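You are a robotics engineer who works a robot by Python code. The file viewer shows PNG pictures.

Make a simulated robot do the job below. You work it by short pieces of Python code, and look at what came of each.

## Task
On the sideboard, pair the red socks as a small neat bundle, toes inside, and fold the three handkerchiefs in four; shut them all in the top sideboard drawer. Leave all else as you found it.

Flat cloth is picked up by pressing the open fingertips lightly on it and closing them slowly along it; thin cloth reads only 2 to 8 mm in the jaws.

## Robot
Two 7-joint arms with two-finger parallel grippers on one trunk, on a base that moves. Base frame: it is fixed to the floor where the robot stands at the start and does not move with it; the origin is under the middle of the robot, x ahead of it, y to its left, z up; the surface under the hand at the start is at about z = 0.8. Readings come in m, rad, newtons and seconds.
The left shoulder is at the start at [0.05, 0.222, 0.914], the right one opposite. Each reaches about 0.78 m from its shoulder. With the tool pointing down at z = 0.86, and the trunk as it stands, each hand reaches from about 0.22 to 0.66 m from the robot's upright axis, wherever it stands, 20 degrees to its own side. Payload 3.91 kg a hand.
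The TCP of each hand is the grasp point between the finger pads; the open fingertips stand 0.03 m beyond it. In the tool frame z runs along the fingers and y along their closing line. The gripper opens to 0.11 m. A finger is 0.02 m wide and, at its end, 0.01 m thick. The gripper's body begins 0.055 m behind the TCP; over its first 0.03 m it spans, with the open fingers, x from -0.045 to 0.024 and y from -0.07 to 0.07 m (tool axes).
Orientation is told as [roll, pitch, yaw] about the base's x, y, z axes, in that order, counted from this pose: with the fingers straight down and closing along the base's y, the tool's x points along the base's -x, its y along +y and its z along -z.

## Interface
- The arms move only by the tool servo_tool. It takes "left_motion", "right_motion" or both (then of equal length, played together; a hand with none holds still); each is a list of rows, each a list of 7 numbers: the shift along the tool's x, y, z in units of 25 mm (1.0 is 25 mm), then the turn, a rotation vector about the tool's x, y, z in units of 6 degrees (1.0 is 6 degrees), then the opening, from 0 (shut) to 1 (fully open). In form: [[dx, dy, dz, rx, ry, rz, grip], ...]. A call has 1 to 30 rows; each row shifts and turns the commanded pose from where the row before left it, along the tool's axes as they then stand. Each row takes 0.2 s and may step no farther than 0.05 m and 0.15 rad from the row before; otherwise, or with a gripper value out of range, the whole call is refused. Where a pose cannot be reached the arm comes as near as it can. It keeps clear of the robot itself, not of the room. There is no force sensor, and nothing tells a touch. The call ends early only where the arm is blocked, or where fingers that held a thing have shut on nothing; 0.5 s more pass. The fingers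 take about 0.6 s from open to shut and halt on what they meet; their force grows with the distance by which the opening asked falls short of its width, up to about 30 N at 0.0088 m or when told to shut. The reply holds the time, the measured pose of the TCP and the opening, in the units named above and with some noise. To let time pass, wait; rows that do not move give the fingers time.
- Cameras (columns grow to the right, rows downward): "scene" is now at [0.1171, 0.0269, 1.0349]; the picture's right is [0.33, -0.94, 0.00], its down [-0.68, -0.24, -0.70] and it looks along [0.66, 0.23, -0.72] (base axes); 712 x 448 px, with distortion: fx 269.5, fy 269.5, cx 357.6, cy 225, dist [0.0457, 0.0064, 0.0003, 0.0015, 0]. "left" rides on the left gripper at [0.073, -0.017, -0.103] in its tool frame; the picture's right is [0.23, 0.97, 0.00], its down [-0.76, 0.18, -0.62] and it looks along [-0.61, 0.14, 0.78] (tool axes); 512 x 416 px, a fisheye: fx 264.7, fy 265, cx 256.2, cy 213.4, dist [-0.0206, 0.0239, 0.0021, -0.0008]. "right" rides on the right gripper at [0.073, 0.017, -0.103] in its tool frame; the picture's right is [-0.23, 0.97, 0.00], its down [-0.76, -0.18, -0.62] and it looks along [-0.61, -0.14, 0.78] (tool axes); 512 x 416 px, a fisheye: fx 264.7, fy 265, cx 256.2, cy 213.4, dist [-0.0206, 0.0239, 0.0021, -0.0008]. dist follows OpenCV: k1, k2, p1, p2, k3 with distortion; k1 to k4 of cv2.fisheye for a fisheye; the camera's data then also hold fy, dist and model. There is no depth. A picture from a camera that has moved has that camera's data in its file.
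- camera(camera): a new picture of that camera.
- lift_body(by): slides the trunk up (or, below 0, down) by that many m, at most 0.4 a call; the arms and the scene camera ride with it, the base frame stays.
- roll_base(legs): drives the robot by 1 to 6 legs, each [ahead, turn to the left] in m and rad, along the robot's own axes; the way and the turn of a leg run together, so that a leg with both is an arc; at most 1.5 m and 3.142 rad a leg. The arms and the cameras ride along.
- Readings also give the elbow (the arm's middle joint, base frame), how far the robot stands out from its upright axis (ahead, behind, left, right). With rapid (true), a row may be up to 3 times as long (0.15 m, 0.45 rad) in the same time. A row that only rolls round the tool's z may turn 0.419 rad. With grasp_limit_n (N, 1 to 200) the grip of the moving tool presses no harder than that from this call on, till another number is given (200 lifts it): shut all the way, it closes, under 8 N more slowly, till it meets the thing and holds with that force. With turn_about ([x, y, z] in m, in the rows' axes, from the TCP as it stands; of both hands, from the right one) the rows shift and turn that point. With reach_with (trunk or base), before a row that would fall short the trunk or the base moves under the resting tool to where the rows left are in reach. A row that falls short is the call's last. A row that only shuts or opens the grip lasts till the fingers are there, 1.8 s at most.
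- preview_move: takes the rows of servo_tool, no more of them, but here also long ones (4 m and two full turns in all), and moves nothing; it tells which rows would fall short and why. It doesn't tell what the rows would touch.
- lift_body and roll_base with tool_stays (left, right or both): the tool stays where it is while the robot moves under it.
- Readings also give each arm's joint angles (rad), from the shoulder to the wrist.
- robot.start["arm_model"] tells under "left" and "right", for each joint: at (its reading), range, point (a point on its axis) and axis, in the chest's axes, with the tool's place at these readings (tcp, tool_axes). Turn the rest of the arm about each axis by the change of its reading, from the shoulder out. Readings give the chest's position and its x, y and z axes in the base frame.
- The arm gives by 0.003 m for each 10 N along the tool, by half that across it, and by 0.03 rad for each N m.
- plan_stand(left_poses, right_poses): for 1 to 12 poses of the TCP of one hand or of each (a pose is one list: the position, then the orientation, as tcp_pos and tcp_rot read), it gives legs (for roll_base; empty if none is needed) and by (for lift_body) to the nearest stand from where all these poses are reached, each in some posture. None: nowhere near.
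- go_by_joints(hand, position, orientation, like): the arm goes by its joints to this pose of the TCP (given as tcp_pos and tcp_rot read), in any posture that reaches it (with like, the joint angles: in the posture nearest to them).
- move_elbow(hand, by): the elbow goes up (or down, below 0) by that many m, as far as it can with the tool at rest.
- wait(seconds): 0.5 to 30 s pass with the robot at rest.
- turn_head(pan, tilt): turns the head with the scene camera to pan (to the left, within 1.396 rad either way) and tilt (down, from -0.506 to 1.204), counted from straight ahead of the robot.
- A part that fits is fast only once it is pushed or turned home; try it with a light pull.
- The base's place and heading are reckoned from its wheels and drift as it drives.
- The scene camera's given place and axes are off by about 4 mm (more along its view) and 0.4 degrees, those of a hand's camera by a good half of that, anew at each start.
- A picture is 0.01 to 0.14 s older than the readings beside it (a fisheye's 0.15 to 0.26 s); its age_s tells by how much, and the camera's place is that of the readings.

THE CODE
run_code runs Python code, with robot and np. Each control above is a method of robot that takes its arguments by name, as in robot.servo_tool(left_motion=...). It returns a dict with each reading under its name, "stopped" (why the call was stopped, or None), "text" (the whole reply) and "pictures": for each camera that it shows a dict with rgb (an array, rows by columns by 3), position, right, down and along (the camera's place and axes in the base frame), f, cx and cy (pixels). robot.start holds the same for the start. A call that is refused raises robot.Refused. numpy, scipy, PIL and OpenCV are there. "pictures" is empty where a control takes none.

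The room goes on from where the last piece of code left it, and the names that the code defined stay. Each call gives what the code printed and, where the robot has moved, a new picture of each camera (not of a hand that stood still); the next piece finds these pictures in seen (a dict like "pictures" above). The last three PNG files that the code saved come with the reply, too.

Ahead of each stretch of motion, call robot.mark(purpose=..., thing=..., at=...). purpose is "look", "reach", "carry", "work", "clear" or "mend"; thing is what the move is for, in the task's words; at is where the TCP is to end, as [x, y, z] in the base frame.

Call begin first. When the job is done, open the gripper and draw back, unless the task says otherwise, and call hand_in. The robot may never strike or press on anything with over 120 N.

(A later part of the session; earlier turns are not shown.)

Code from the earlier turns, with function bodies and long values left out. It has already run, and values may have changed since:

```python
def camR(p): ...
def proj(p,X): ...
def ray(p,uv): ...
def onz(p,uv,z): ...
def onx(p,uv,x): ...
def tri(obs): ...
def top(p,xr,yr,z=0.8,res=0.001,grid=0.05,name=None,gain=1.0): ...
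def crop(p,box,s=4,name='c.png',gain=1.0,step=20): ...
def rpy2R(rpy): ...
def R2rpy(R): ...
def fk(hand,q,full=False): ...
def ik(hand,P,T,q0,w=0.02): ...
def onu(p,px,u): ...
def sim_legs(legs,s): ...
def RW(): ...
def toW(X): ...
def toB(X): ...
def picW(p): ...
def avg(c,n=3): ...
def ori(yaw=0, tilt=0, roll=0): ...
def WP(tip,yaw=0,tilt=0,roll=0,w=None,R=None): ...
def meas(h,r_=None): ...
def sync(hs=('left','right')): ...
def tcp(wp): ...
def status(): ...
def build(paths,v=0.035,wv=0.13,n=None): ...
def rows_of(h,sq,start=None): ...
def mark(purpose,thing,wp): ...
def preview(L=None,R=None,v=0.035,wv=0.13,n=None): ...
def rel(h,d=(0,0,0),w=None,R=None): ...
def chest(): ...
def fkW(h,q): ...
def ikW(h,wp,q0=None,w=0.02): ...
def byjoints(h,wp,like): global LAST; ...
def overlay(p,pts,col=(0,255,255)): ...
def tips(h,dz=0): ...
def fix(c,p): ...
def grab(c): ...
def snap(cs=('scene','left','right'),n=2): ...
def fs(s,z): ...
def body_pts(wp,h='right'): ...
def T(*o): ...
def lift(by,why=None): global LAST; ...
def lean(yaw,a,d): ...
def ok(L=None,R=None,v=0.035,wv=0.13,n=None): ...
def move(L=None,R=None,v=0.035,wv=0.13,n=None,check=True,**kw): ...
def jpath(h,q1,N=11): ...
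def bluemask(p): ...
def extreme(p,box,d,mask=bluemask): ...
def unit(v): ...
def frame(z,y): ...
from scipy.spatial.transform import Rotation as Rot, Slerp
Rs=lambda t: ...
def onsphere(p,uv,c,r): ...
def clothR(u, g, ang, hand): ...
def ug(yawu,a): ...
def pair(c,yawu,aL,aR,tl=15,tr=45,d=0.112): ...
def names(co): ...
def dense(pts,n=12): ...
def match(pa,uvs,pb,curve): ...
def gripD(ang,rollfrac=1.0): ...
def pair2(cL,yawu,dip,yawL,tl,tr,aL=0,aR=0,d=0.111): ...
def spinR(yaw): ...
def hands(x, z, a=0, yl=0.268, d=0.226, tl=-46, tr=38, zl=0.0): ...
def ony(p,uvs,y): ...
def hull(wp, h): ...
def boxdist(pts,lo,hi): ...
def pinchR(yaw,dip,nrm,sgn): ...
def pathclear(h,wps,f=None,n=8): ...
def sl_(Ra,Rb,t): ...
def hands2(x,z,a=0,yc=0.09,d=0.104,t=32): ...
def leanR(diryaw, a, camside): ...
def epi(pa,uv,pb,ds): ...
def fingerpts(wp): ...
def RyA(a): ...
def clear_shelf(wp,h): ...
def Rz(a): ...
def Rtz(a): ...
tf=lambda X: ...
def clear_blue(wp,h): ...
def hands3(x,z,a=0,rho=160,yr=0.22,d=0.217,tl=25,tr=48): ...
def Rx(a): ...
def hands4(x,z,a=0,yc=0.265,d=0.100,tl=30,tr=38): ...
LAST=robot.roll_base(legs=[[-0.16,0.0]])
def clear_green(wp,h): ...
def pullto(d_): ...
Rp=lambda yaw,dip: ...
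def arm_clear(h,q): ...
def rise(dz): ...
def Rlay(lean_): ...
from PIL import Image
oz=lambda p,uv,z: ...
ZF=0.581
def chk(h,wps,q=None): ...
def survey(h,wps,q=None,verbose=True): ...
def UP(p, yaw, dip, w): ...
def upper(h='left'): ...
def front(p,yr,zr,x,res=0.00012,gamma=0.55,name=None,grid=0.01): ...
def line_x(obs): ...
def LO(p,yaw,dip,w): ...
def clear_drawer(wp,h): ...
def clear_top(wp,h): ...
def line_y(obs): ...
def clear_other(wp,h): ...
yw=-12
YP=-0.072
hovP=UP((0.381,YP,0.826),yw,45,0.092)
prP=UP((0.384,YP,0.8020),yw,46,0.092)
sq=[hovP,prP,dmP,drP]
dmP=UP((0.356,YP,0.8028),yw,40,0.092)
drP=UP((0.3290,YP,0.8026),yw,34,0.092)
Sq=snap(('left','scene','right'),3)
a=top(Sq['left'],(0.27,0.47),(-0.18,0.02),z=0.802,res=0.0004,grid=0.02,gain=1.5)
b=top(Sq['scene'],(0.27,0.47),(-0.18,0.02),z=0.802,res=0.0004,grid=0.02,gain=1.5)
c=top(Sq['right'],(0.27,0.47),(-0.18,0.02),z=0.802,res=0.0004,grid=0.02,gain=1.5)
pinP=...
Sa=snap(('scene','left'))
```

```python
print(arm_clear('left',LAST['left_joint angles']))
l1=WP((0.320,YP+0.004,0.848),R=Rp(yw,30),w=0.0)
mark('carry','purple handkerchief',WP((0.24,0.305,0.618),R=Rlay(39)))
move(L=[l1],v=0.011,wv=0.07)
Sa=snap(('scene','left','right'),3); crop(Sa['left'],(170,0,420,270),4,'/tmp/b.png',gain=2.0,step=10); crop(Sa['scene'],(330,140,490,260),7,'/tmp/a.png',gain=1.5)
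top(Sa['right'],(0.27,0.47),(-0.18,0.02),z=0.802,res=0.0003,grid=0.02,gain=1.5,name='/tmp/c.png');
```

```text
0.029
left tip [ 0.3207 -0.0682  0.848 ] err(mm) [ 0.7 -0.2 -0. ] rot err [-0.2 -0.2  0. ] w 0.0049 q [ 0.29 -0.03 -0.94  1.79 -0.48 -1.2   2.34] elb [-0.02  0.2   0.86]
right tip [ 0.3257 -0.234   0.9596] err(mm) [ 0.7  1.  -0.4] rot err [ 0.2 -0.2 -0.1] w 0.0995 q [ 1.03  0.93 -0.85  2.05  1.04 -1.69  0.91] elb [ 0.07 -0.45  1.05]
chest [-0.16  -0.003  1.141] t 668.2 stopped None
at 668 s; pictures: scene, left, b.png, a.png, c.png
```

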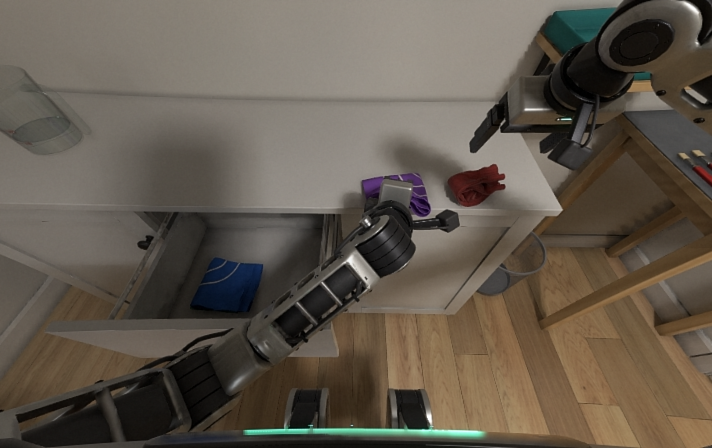

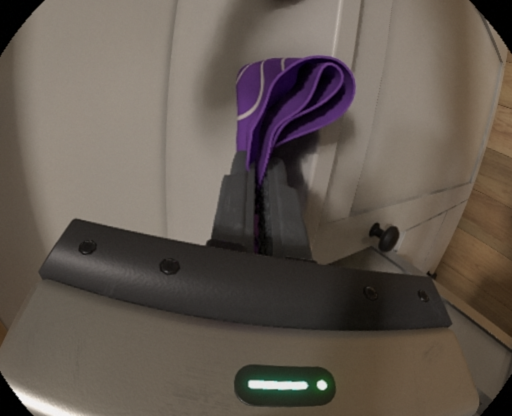

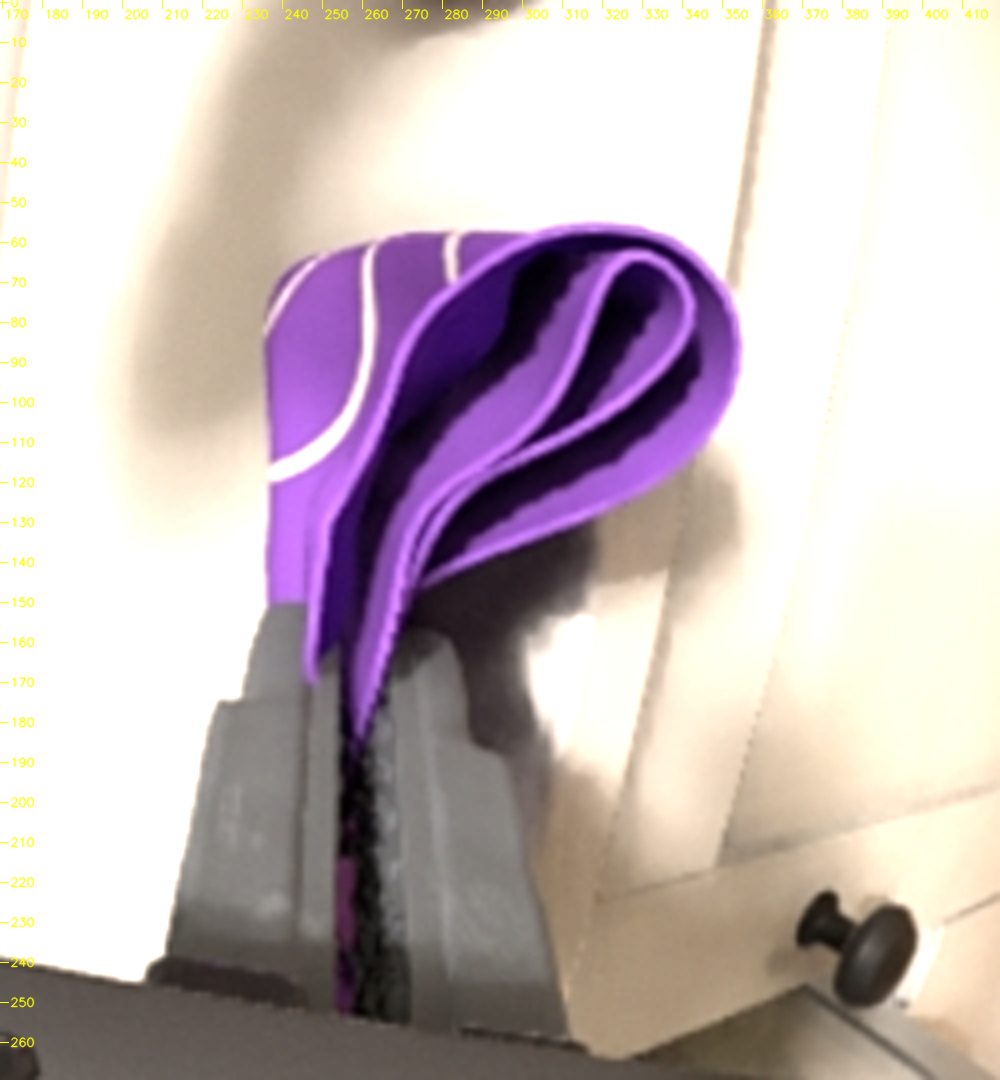

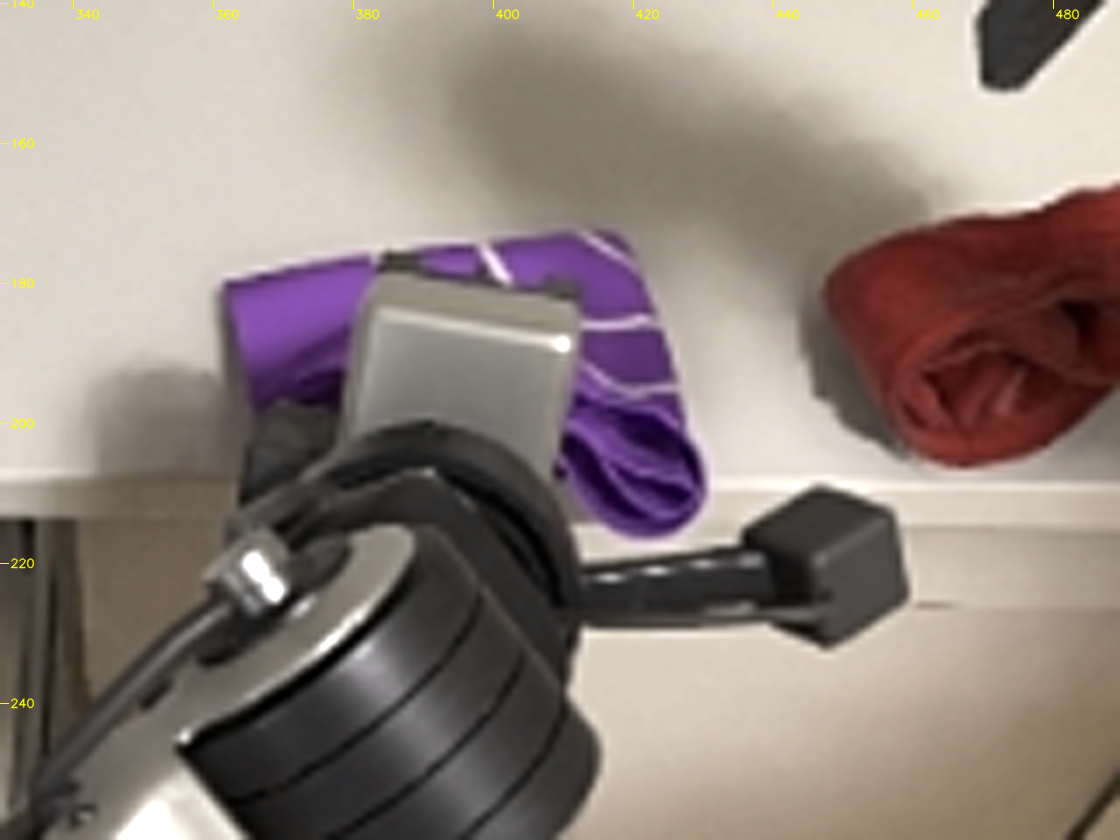

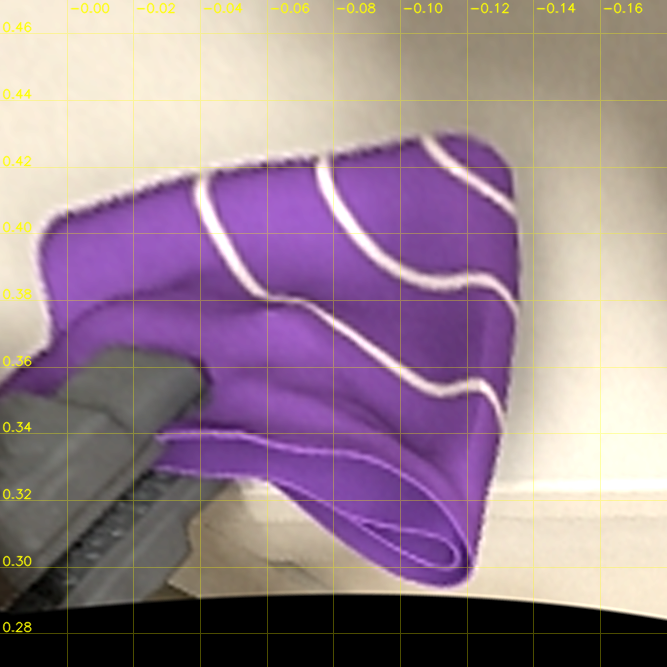

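```python
Ra=Rp(yw,52); Rz_=Rlay(12)
half=Slerp([0,1],Rot.from_matrix([Ra,Rz_]))([0.45]).as_matrix()[0]
carP=[WP((0.316,-0.025,0.905),R=Ra),WP((0.268,0.15,0.925),R=half),WP((0.236,0.31,0.875),R=Rz_),WP((0.236,0.385,0.770),R=Rlay(18))]
survey('left',carP); print(pathclear('left',carP,clear_drawer),pathclear('left',carP,clear_top),pathclear('left',carP,clear_other))
assert min(pathclear('left',carP,clear_other))>0.04
move(L=carP,v=[0.016,0.028,0.028,0.026],wv=0.11)
Sa=snap(('scene','left'),3); crop(Sa['left'],(140,0,400,270),4,'/tmp/b.png',gain=2.2,step=10); crop(Sa['scene'],(100,180,350,340),5,'/tmp/a.png',gain=1.8)
```

```text
[ 0.316 -0.025  0.905] q [ 0.5  -0.14 -0.7   1.89 -0.1  -1.78  2.04] res [0.     0.0001] arm 0.071 drawer 0.168 top 0.099 minz 0.898 el [0.04 0.17 0.89]
[0.268 0.15  0.925] q [ 0.78  0.55 -0.65  2.11  0.89 -1.98  1.69] res [0.     0.0002] arm 0.14 drawer 0.184 top 0.135 minz 0.92 el [0.08 0.37 0.97]
[0.236 0.31  0.875] q [ 0.83  0.93 -0.82  1.97  1.07 -1.98  0.75] res [0.     0.0001] arm 0.201 drawer 0.159 top 0.105 minz 0.873 el [0.03 0.45 1.02]
[0.236 0.385 0.77 ] q [ 0.66  1.02 -0.94  1.78  0.85 -1.66  0.61] res [0. 0.] arm 0.143 drawer 0.086 top 0.051 minz 0.766 el [-0.01  0.47  1.01]
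[0.1111, 0.1588, 0.1596, 0.0876] [0.0471, 0.1035, 0.1057, 0.0507] [0.0561, 0.08, 0.2668, 0.3773]
left tip [0.2359 0.3846 0.7704] err(mm) [-0.1 -0.4  0.4] rot err [-0.  -0.1  0.3] w 0.005 q [ 0.82  1.07 -1.16  1.78  0.93 -1.59  0.68] elb [0.   0.47 1.04]
right tip [ 0.3258 -0.2341  0.9595] err(mm) [ 0.8  0.9 -0.5] rot err [ 0.2 -0.2 -0.1] w 0.0995 q [ 1.03  0.93 -0.85  2.05  1.04 -1.69  0.91] elb [ 0.07 -0.45  1.06]
chest [-0.16  -0.003  1.141] t 674.4 stopped None
at 675 s; pictures: scene, left, b.png, a.png
```

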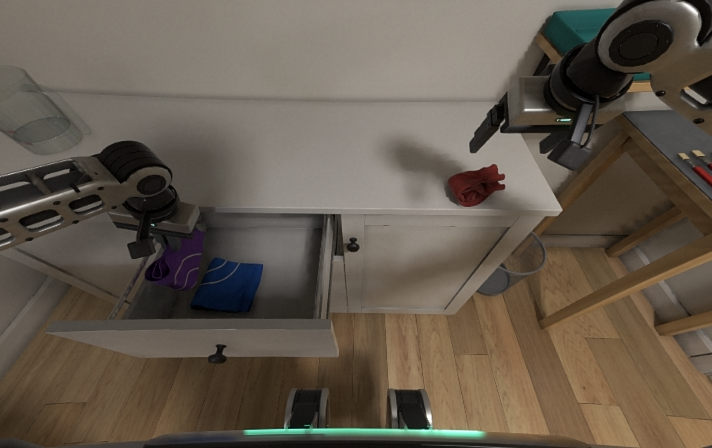

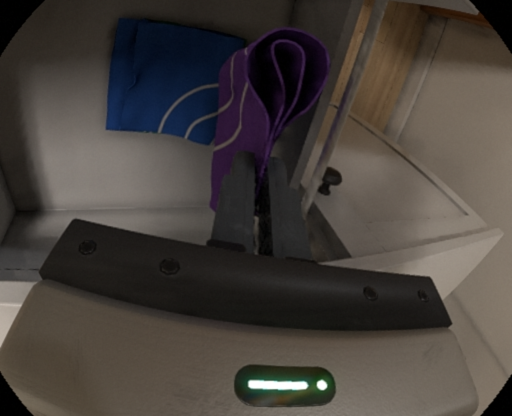

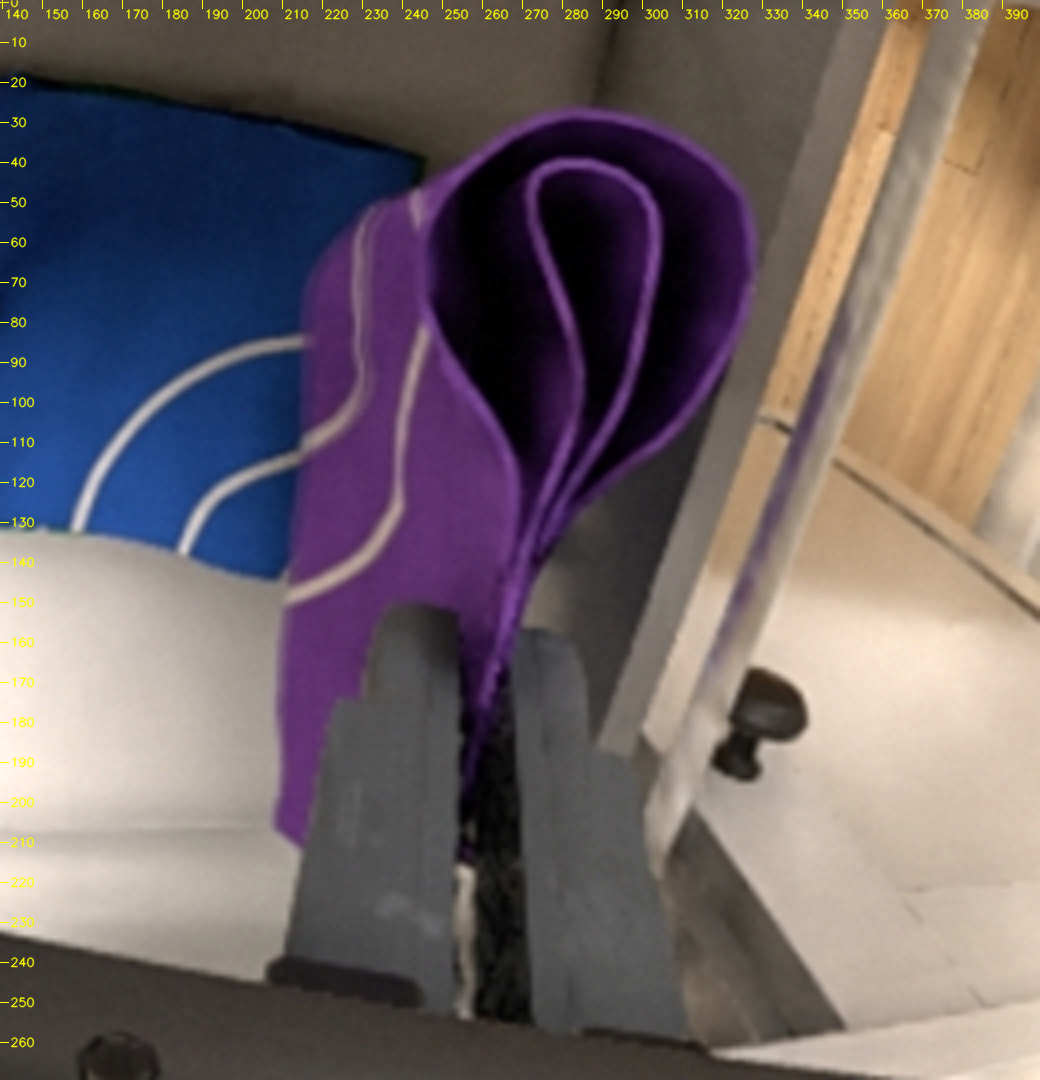

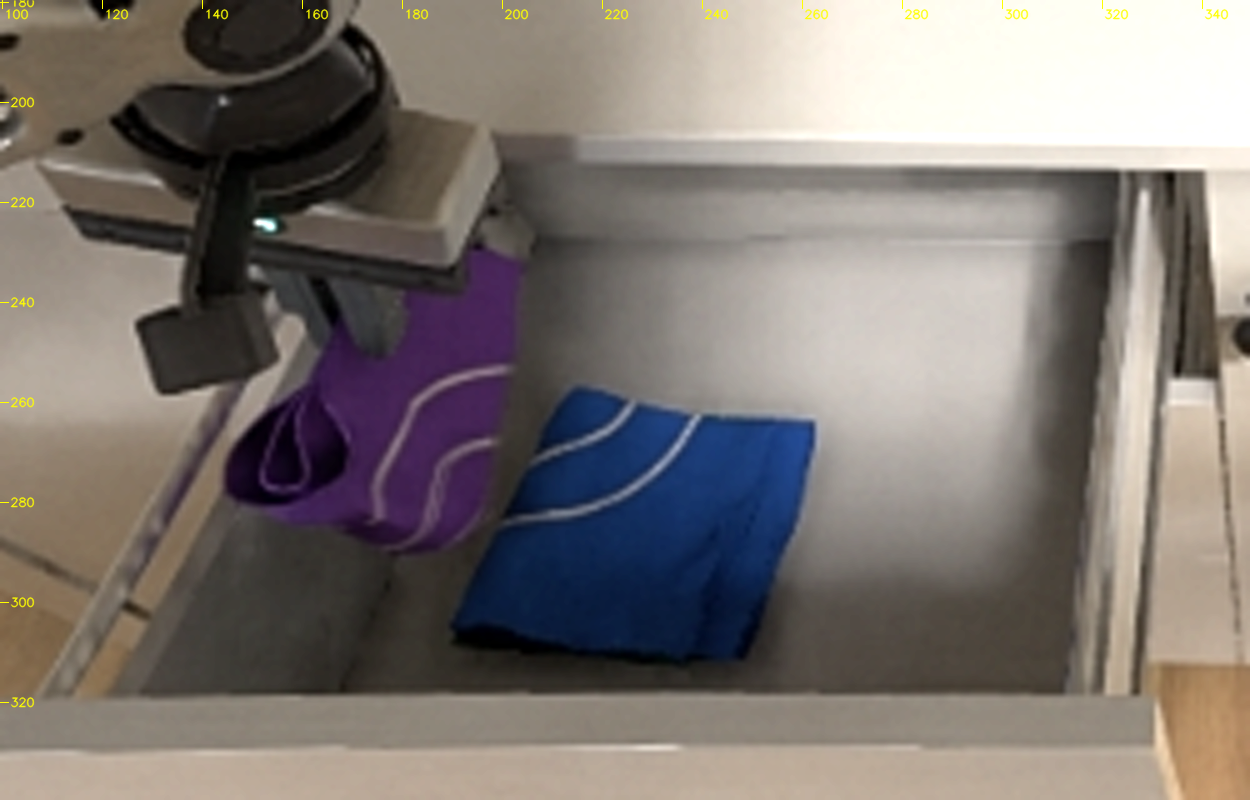

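```python
layP=[WP((0.238,0.400,0.730),R=Rlay(21)),WP((0.240,0.367,0.702),R=Rlay(29)),WP((0.240,0.335,0.670),R=Rlay(35))]
endP=[WP((0.240,0.314,0.640),R=Rlay(38)),WP((0.240,0.305,0.620),R=Rlay(39))]
survey('left',layP+endP)
move(L=layP,v=0.015,wv=0.08)
print(arm_clear('left',LAST['left_joint angles']))
Sa=snap(('scene','left'),3); crop(Sa['left'],(140,0,400,270),4,'/tmp/b.png',gain=2.6,step=10); crop(Sa['scene'],(120,190,370,350),5,'/tmp/a.png',gain=1.8)
```

```text
[0.238 0.4   0.73 ] q [ 0.78  1.02 -1.21  1.68  0.84 -1.51  0.67] res [0. 0.] arm 0.103 drawer 0.054 top 0.04 minz 0.726 el [0.   0.47 1.02]
[0.24  0.367 0.702] q [ 0.77  0.85 -1.3   1.61  0.67 -1.62  0.81] res [0. 0.] arm 0.068 drawer 0.044 top 0.038 minz 0.696 el [0.03 0.43 0.99]
[0.24  0.335 0.67 ] q [ 0.75  0.67 -1.38  1.48  0.56 -1.67  0.89] res [0. 0.] arm 0.039 drawer 0.041 top 0.031 minz 0.663 el [0.05 0.39 0.97]
[0.24  0.314 0.64 ] q [ 0.73  0.55 -1.42  1.33  0.5  -1.66  0.93] res [0. 0.] arm 0.025 drawer 0.029 top 0.031 minz 0.633 el [0.06 0.36 0.95]
[0.24  0.305 0.62 ] q [ 0.72  0.48 -1.44  1.23  0.48 -1.62  0.94] res [0. 0.] arm 0.024 drawer 0.029 top 0.031 minz 0.612 el [0.06 0.34 0.94]
left tip [0.2402 0.3339 0.6706] err(mm) [ 0.2 -1.1  0.6] rot err [ 0.1 -0.1  0.3] w 0.005 q [ 0.76  0.67 -1.39  1.48  0.56 -1.67  0.9 ] elb [0.05 0.39 0.97]
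right tip [ 0.3258 -0.2339  0.9596] err(mm) [ 0.8  1.1 -0.4] rot err [ 0.2 -0.2 -0.1] w 0.0995 q [ 1.03  0.93 -0.85  2.05  1.03 -1.69  0.91] elb [ 0.07 -0.45  1.06]
chest [-0.16  -0.003  1.142] t 678.1 stopped None
0.038
at 678 s; pictures: scene, left, b.png, a.png
```

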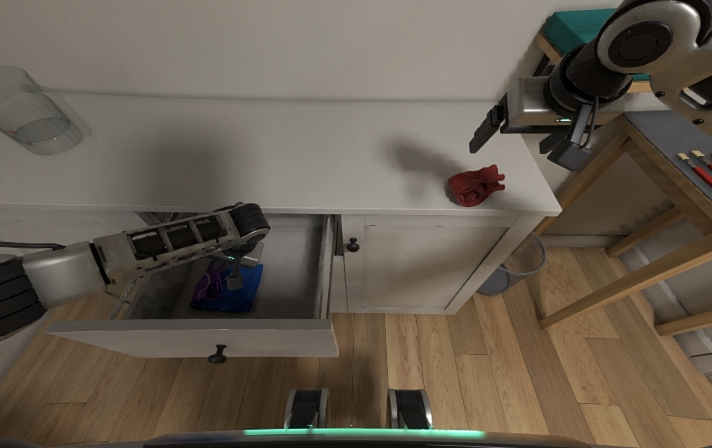

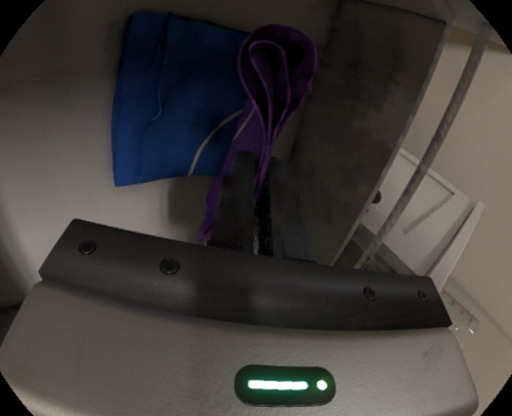

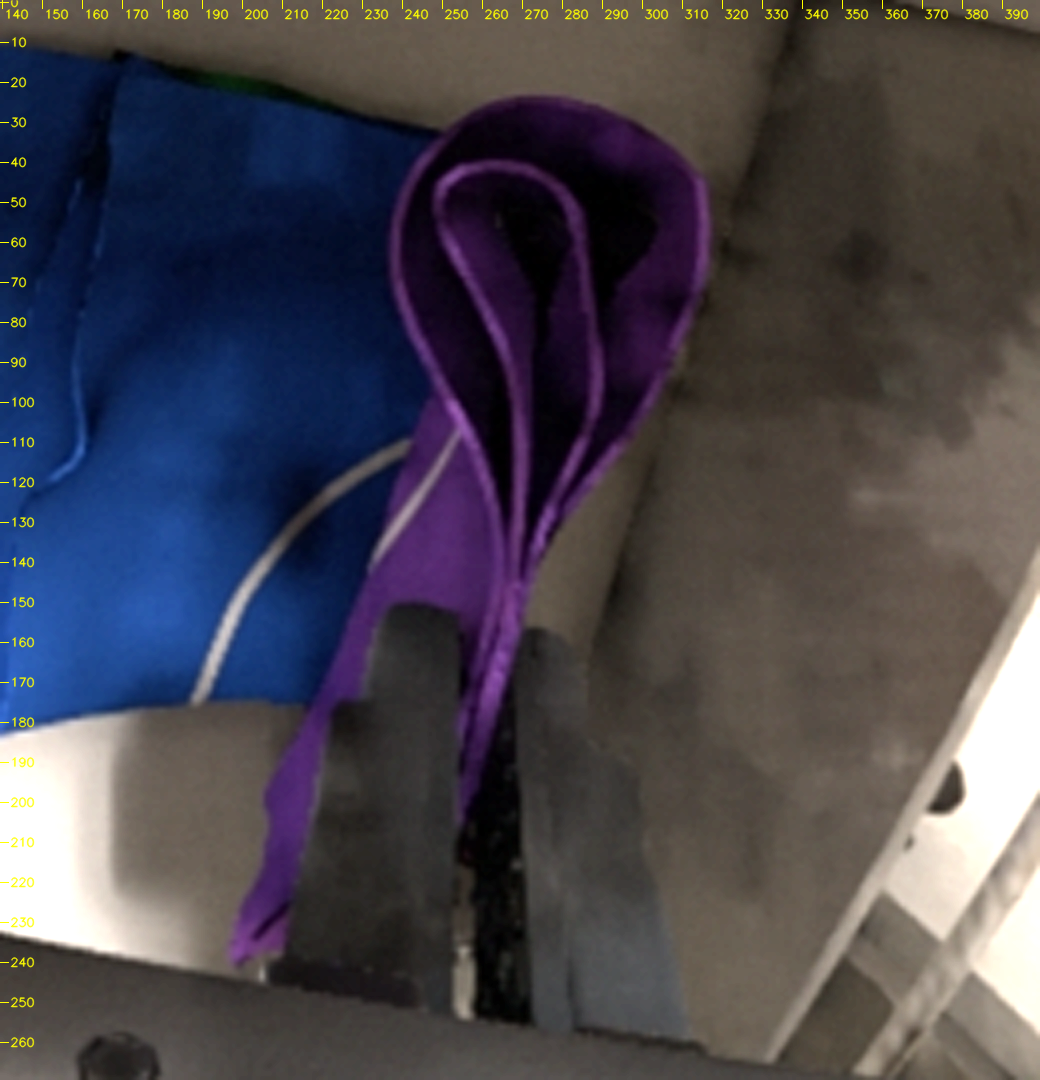

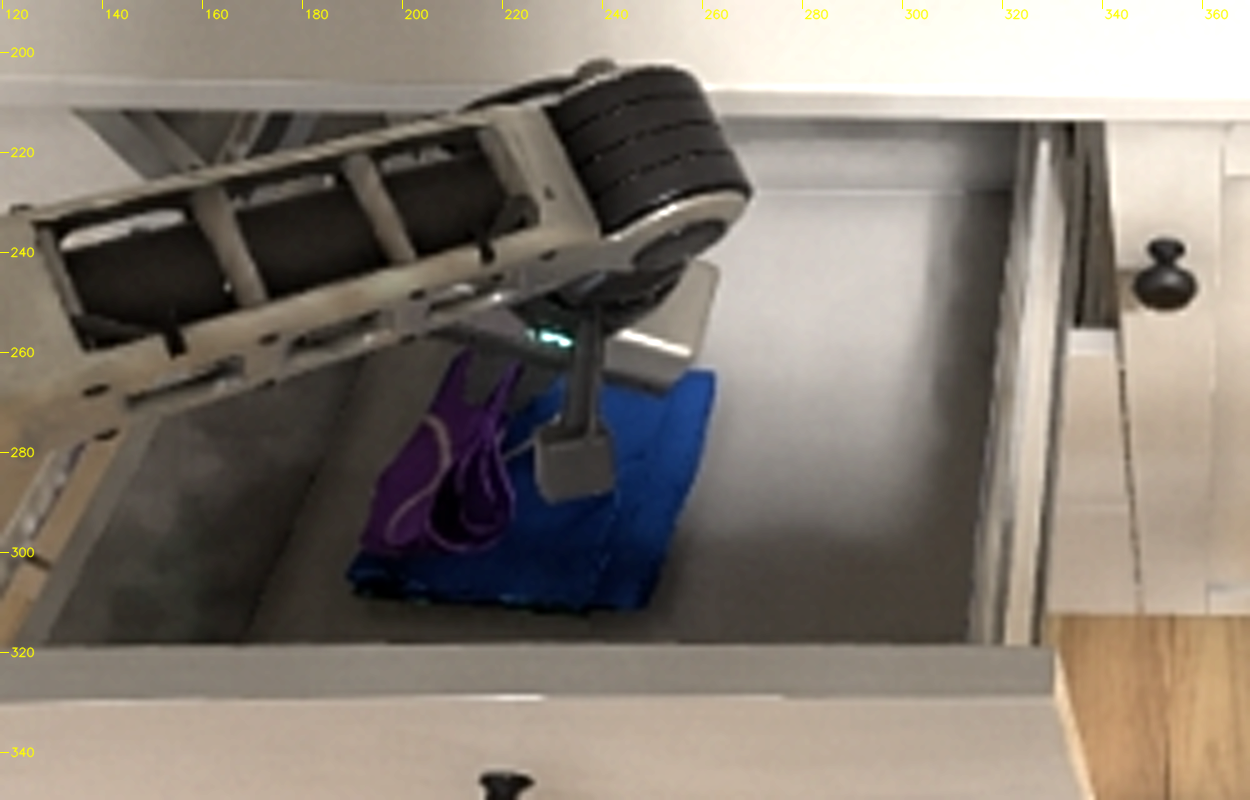

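```python
endP=[WP((0.238,0.313,0.640),R=Rlay(38)),WP((0.237,0.303,0.618),R=Rlay(39))]
survey('left',endP)
move(L=endP,v=0.011,wv=0.06)
print(arm_clear('left',LAST['left_joint angles']))
Sa=snap(('scene','left'),3); crop(Sa['left'],(140,0,400,270),4,'/tmp/b.png',gain=2.6,step=10); crop(Sa['scene'],(120,190,370,350),5,'/tmp/a.png',gain=1.8)
```

```text
[0.238 0.313 0.64 ] q [ 0.74  0.55 -1.43  1.34  0.51 -1.66  0.94] res [0. 0.] arm 0.027 drawer 0.027 top 0.033 minz 0.633 el [0.06 0.36 0.95]
[0.237 0.303 0.618] q [ 0.71  0.47 -1.45  1.23  0.48 -1.62  0.96] res [0. 0.] arm 0.025 drawer 0.026 top 0.034 minz 0.61 el [0.06 0.34 0.94]
left tip [0.2374 0.3015 0.6186] err(mm) [ 0.4 -1.5  0.6] rot err [0.  0.1 0.1] w 0.005 q [ 0.71  0.47 -1.44  1.22  0.47 -1.63  0.95] elb [0.06 0.34 0.94]
right tip [ 0.3258 -0.2339  0.9596] err(mm) [ 0.8  1.1 -0.4] rot err [ 0.2 -0.2 -0.1] w 0.0995 q [ 1.03  0.93 -0.85  2.05  1.03 -1.69  0.91] elb [ 0.07 -0.45  1.06]
chest [-0.16  -0.003  1.142] t 680.2 stopped None
0.024
at 680 s; pictures: scene, left, b.png, a.png
```

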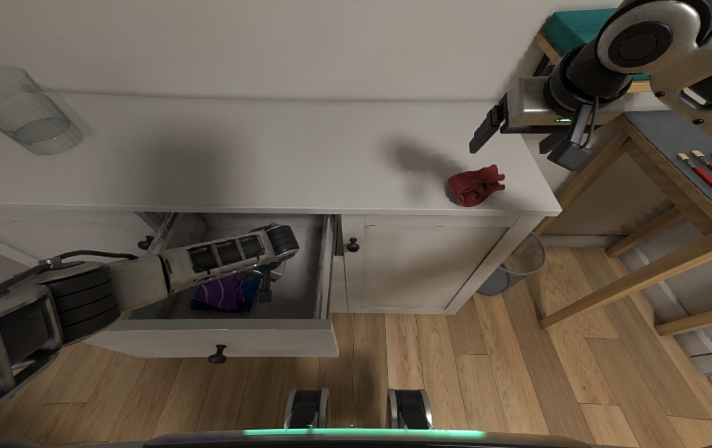

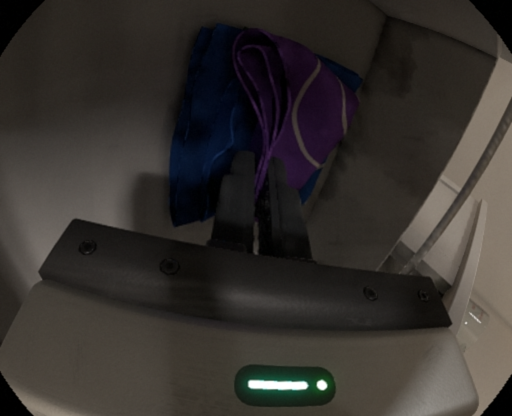

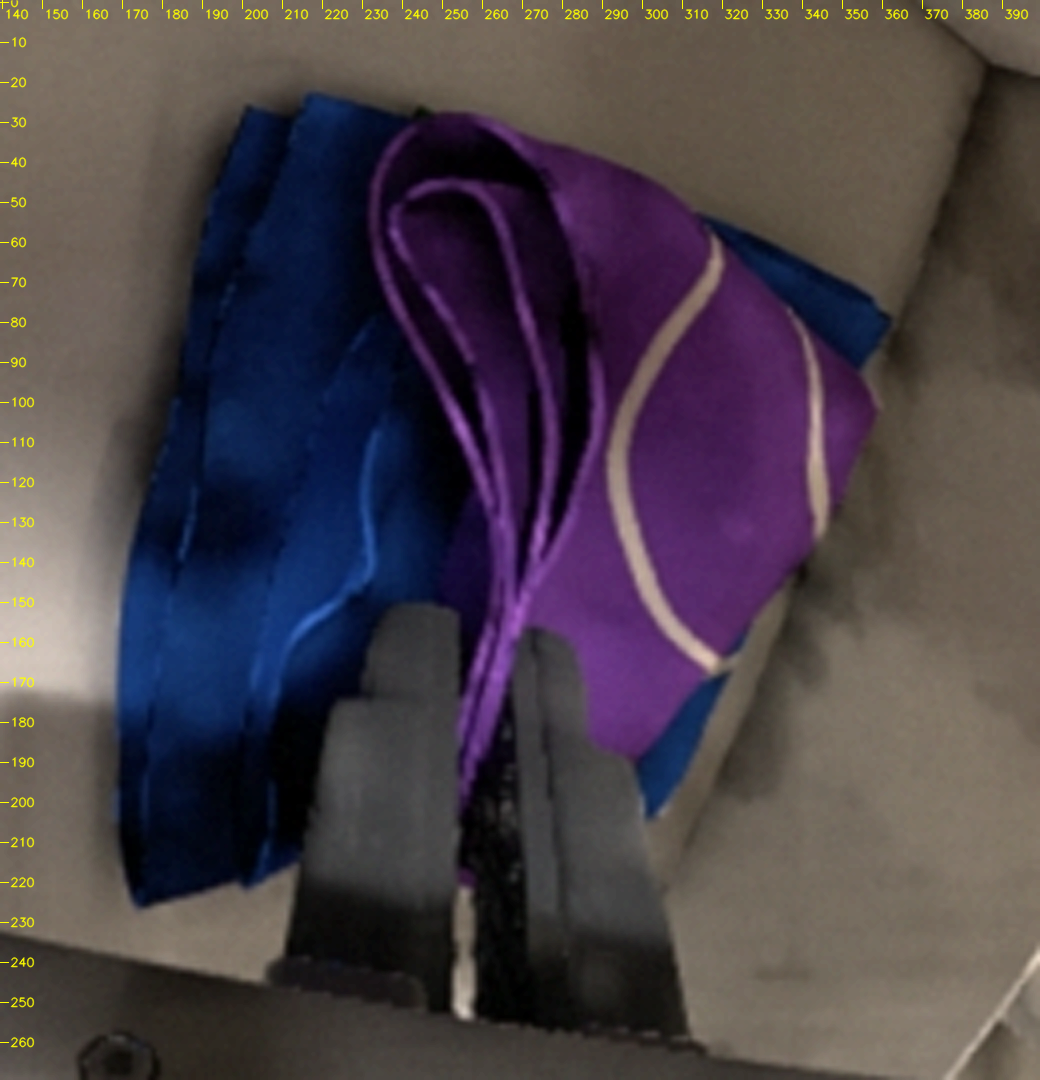

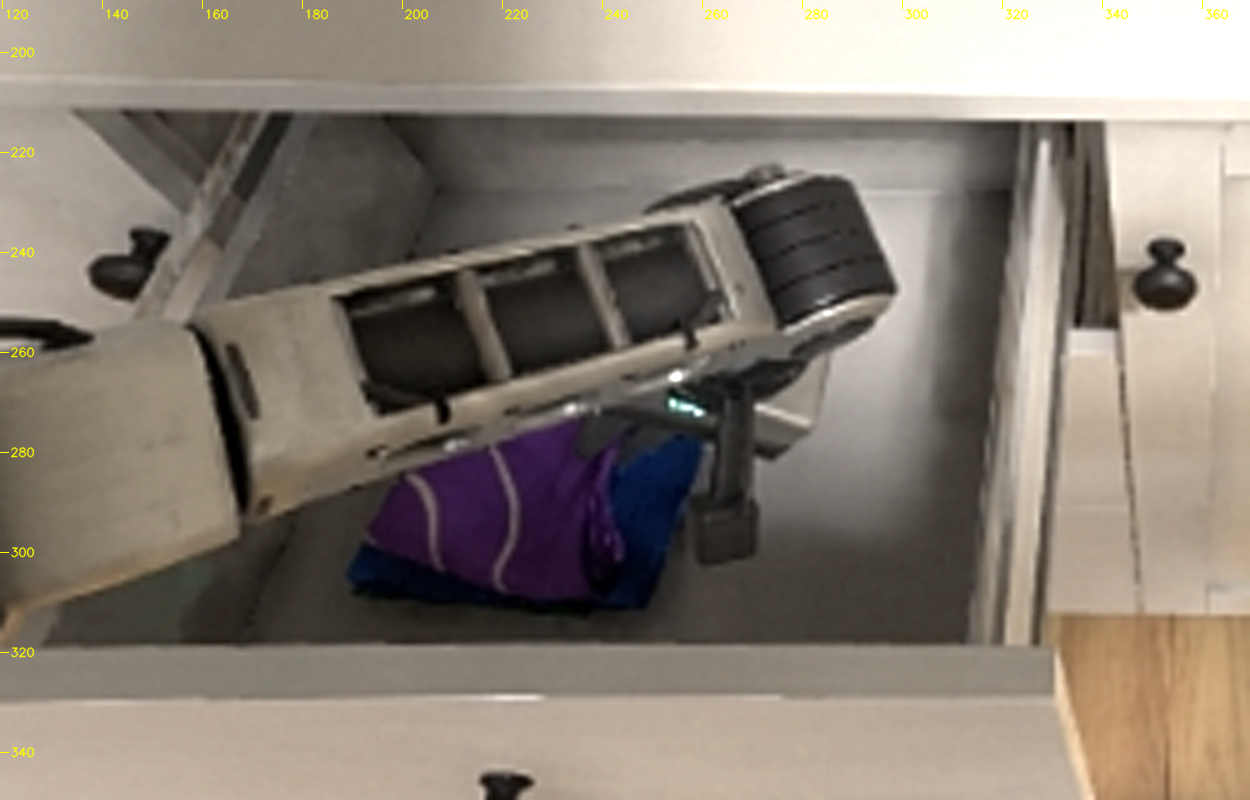

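```python
relP=[WP((0.237,0.299,0.621),R=Rlay(38),w=0.017),WP((0.237,0.281,0.637),R=Rlay(36),w=0.020),WP((0.236,0.262,0.670),R=Rlay(31),w=0.022),WP((0.228,0.27,0.785),R=Rlay(15),w=0.04)]
survey('left',relP)
mark('clear','purple handkerchief',relP[-1])
move(L=relP,n=[3,3,3,4],v=0.035)
S=snap(('scene','left','right'),3); crop(S['scene'],(120,190,370,350),5,'/tmp/a.png',gain=1.8); crop(S['left'],(140,0,460,300),3,'/tmp/b.png',gain=2.2)
a=top(S['left'],(0.12,0.38),(0.22,0.48),z=ZF+0.022,res=0.0005,gain=2.4); b=top(S['scene'],(0.12,0.38),(0.22,0.48),z=ZF+0.022,res=0.0005,gain=2.4)
Image.fromarray(np.hstack([a,b])).save('/tmp/c.png')
```

```text
[0.237 0.299 0.621] q [ 0.71  0.48 -1.43  1.25  0.48 -1.63  0.95] res [0. 0.] arm 0.027 drawer 0.026 top 0.034 minz 0.61 el [0.06 0.34 0.94]
[0.237 0.281 0.637] q [ 0.72  0.49 -1.41  1.33  0.51 -1.68  0.96] res [0. 0.] arm 0.028 drawer 0.026 top 0.034 minz 0.625 el [0.06 0.35 0.94]
[0.236 0.262 0.67 ] q [ 0.75  0.54 -1.36  1.49  0.57 -1.74  0.97] res [0. 0.] arm 0.047 drawer 0.037 top 0.035 minz 0.659 el [0.06 0.36 0.95]
[0.228 0.27  0.785] q [ 0.81  0.84 -1.12  1.9   0.91 -1.8   0.91] res [0. 0.] arm 0.162 drawer 0.114 top 0.07 minz 0.777 el [0.04 0.43 1.  ]
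left tip [0.2278 0.269  0.7856] err(mm) [-0.2 -1.   0.6] rot err [-0.1 -0.1  0.1] w 0.0401 q [ 0.81  0.83 -1.11  1.91  0.91 -1.8   0.91] elb [0.04 0.43 1.  ]
right tip [ 0.3257 -0.234   0.9594] err(mm) [ 0.7  1.  -0.6] rot err [ 0.2 -0.2 -0.1] w 0.0995 q [ 1.03  0.93 -0.85  2.05  1.04 -1.69  0.91] elb [ 0.07 -0.45  1.06]
chest [-0.16  -0.003  1.141] t 683.4 stopped None
at 683 s; pictures: scene, left, a.png, b.png, c.png
```

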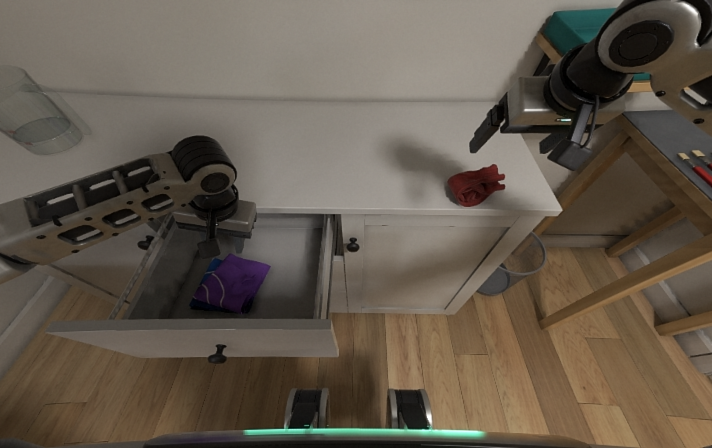

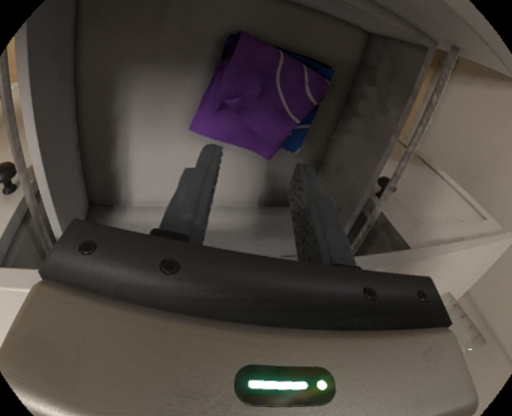

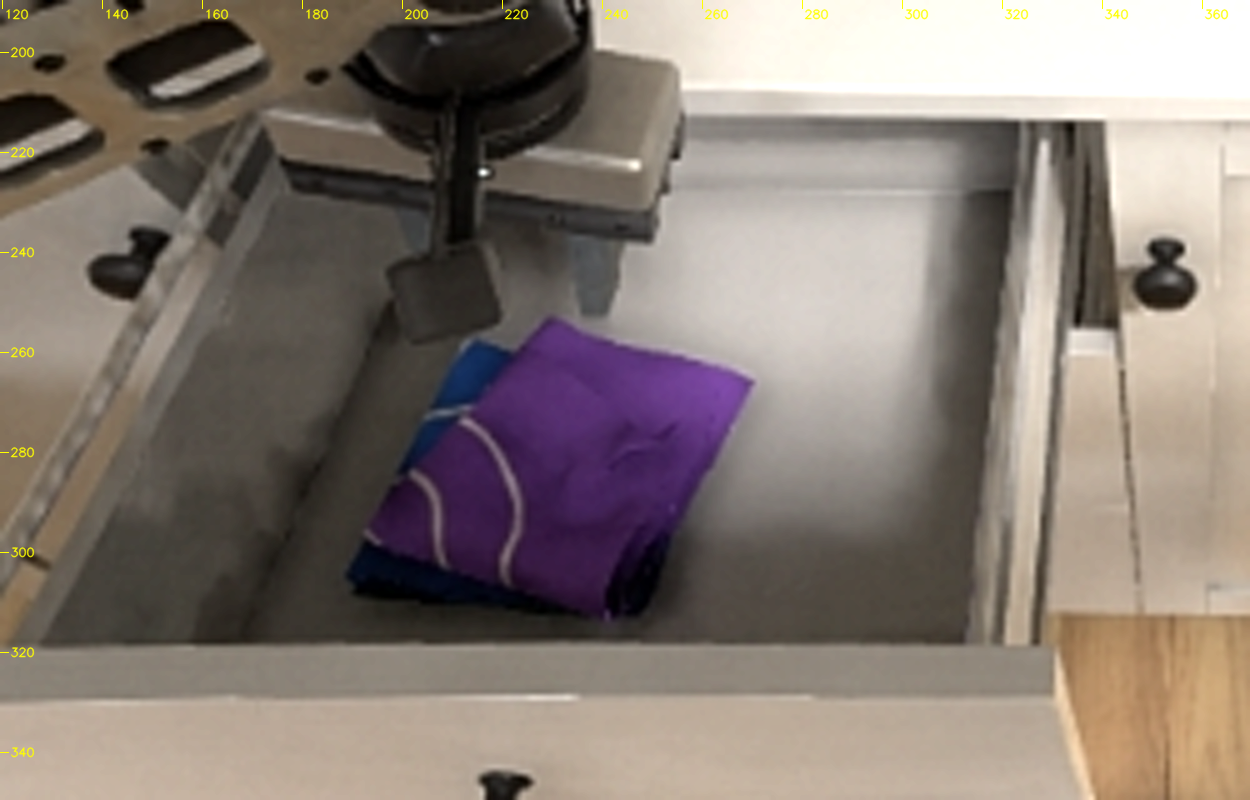

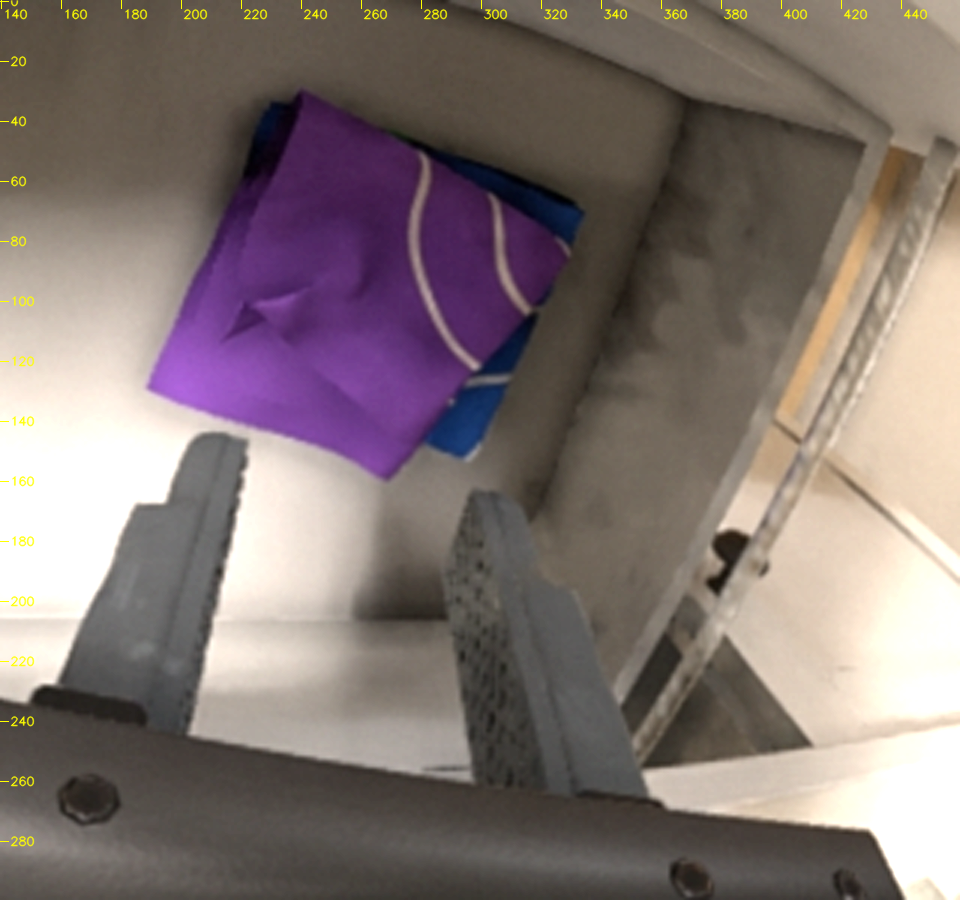

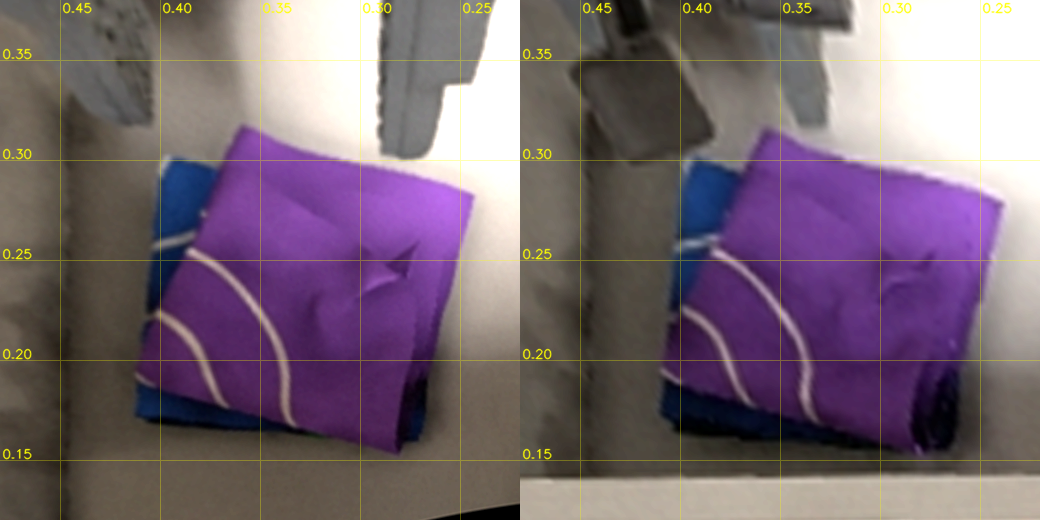

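```python
S=snap(('scene','right'),6)
print(proj(S['right'],np.array([[0.375,-0.24,0.82]])))
crop(S['right'],(170,60,350,220),6,'/tmp/a.png',gain=1.9,step=10); crop(S['scene'],(430,150,530,220),11,'/tmp/b.png',gain=1.9,step=10)
a=top(S['right'],(0.30,0.46),(-0.33,-0.17),z=0.825,res=0.0003,grid=0.02,gain=1.9); b=top(S['scene'],(0.30,0.46),(-0.33,-0.17),z=0.825,res=0.0003,grid=0.02,gain=1.9)
Image.fromarray(np.hstack([a,b])).save('/tmp/c.png')
```

```text
[[247.6653221   96.18837262]]
at 683 s; pictures: a.png, b.png, c.png
```

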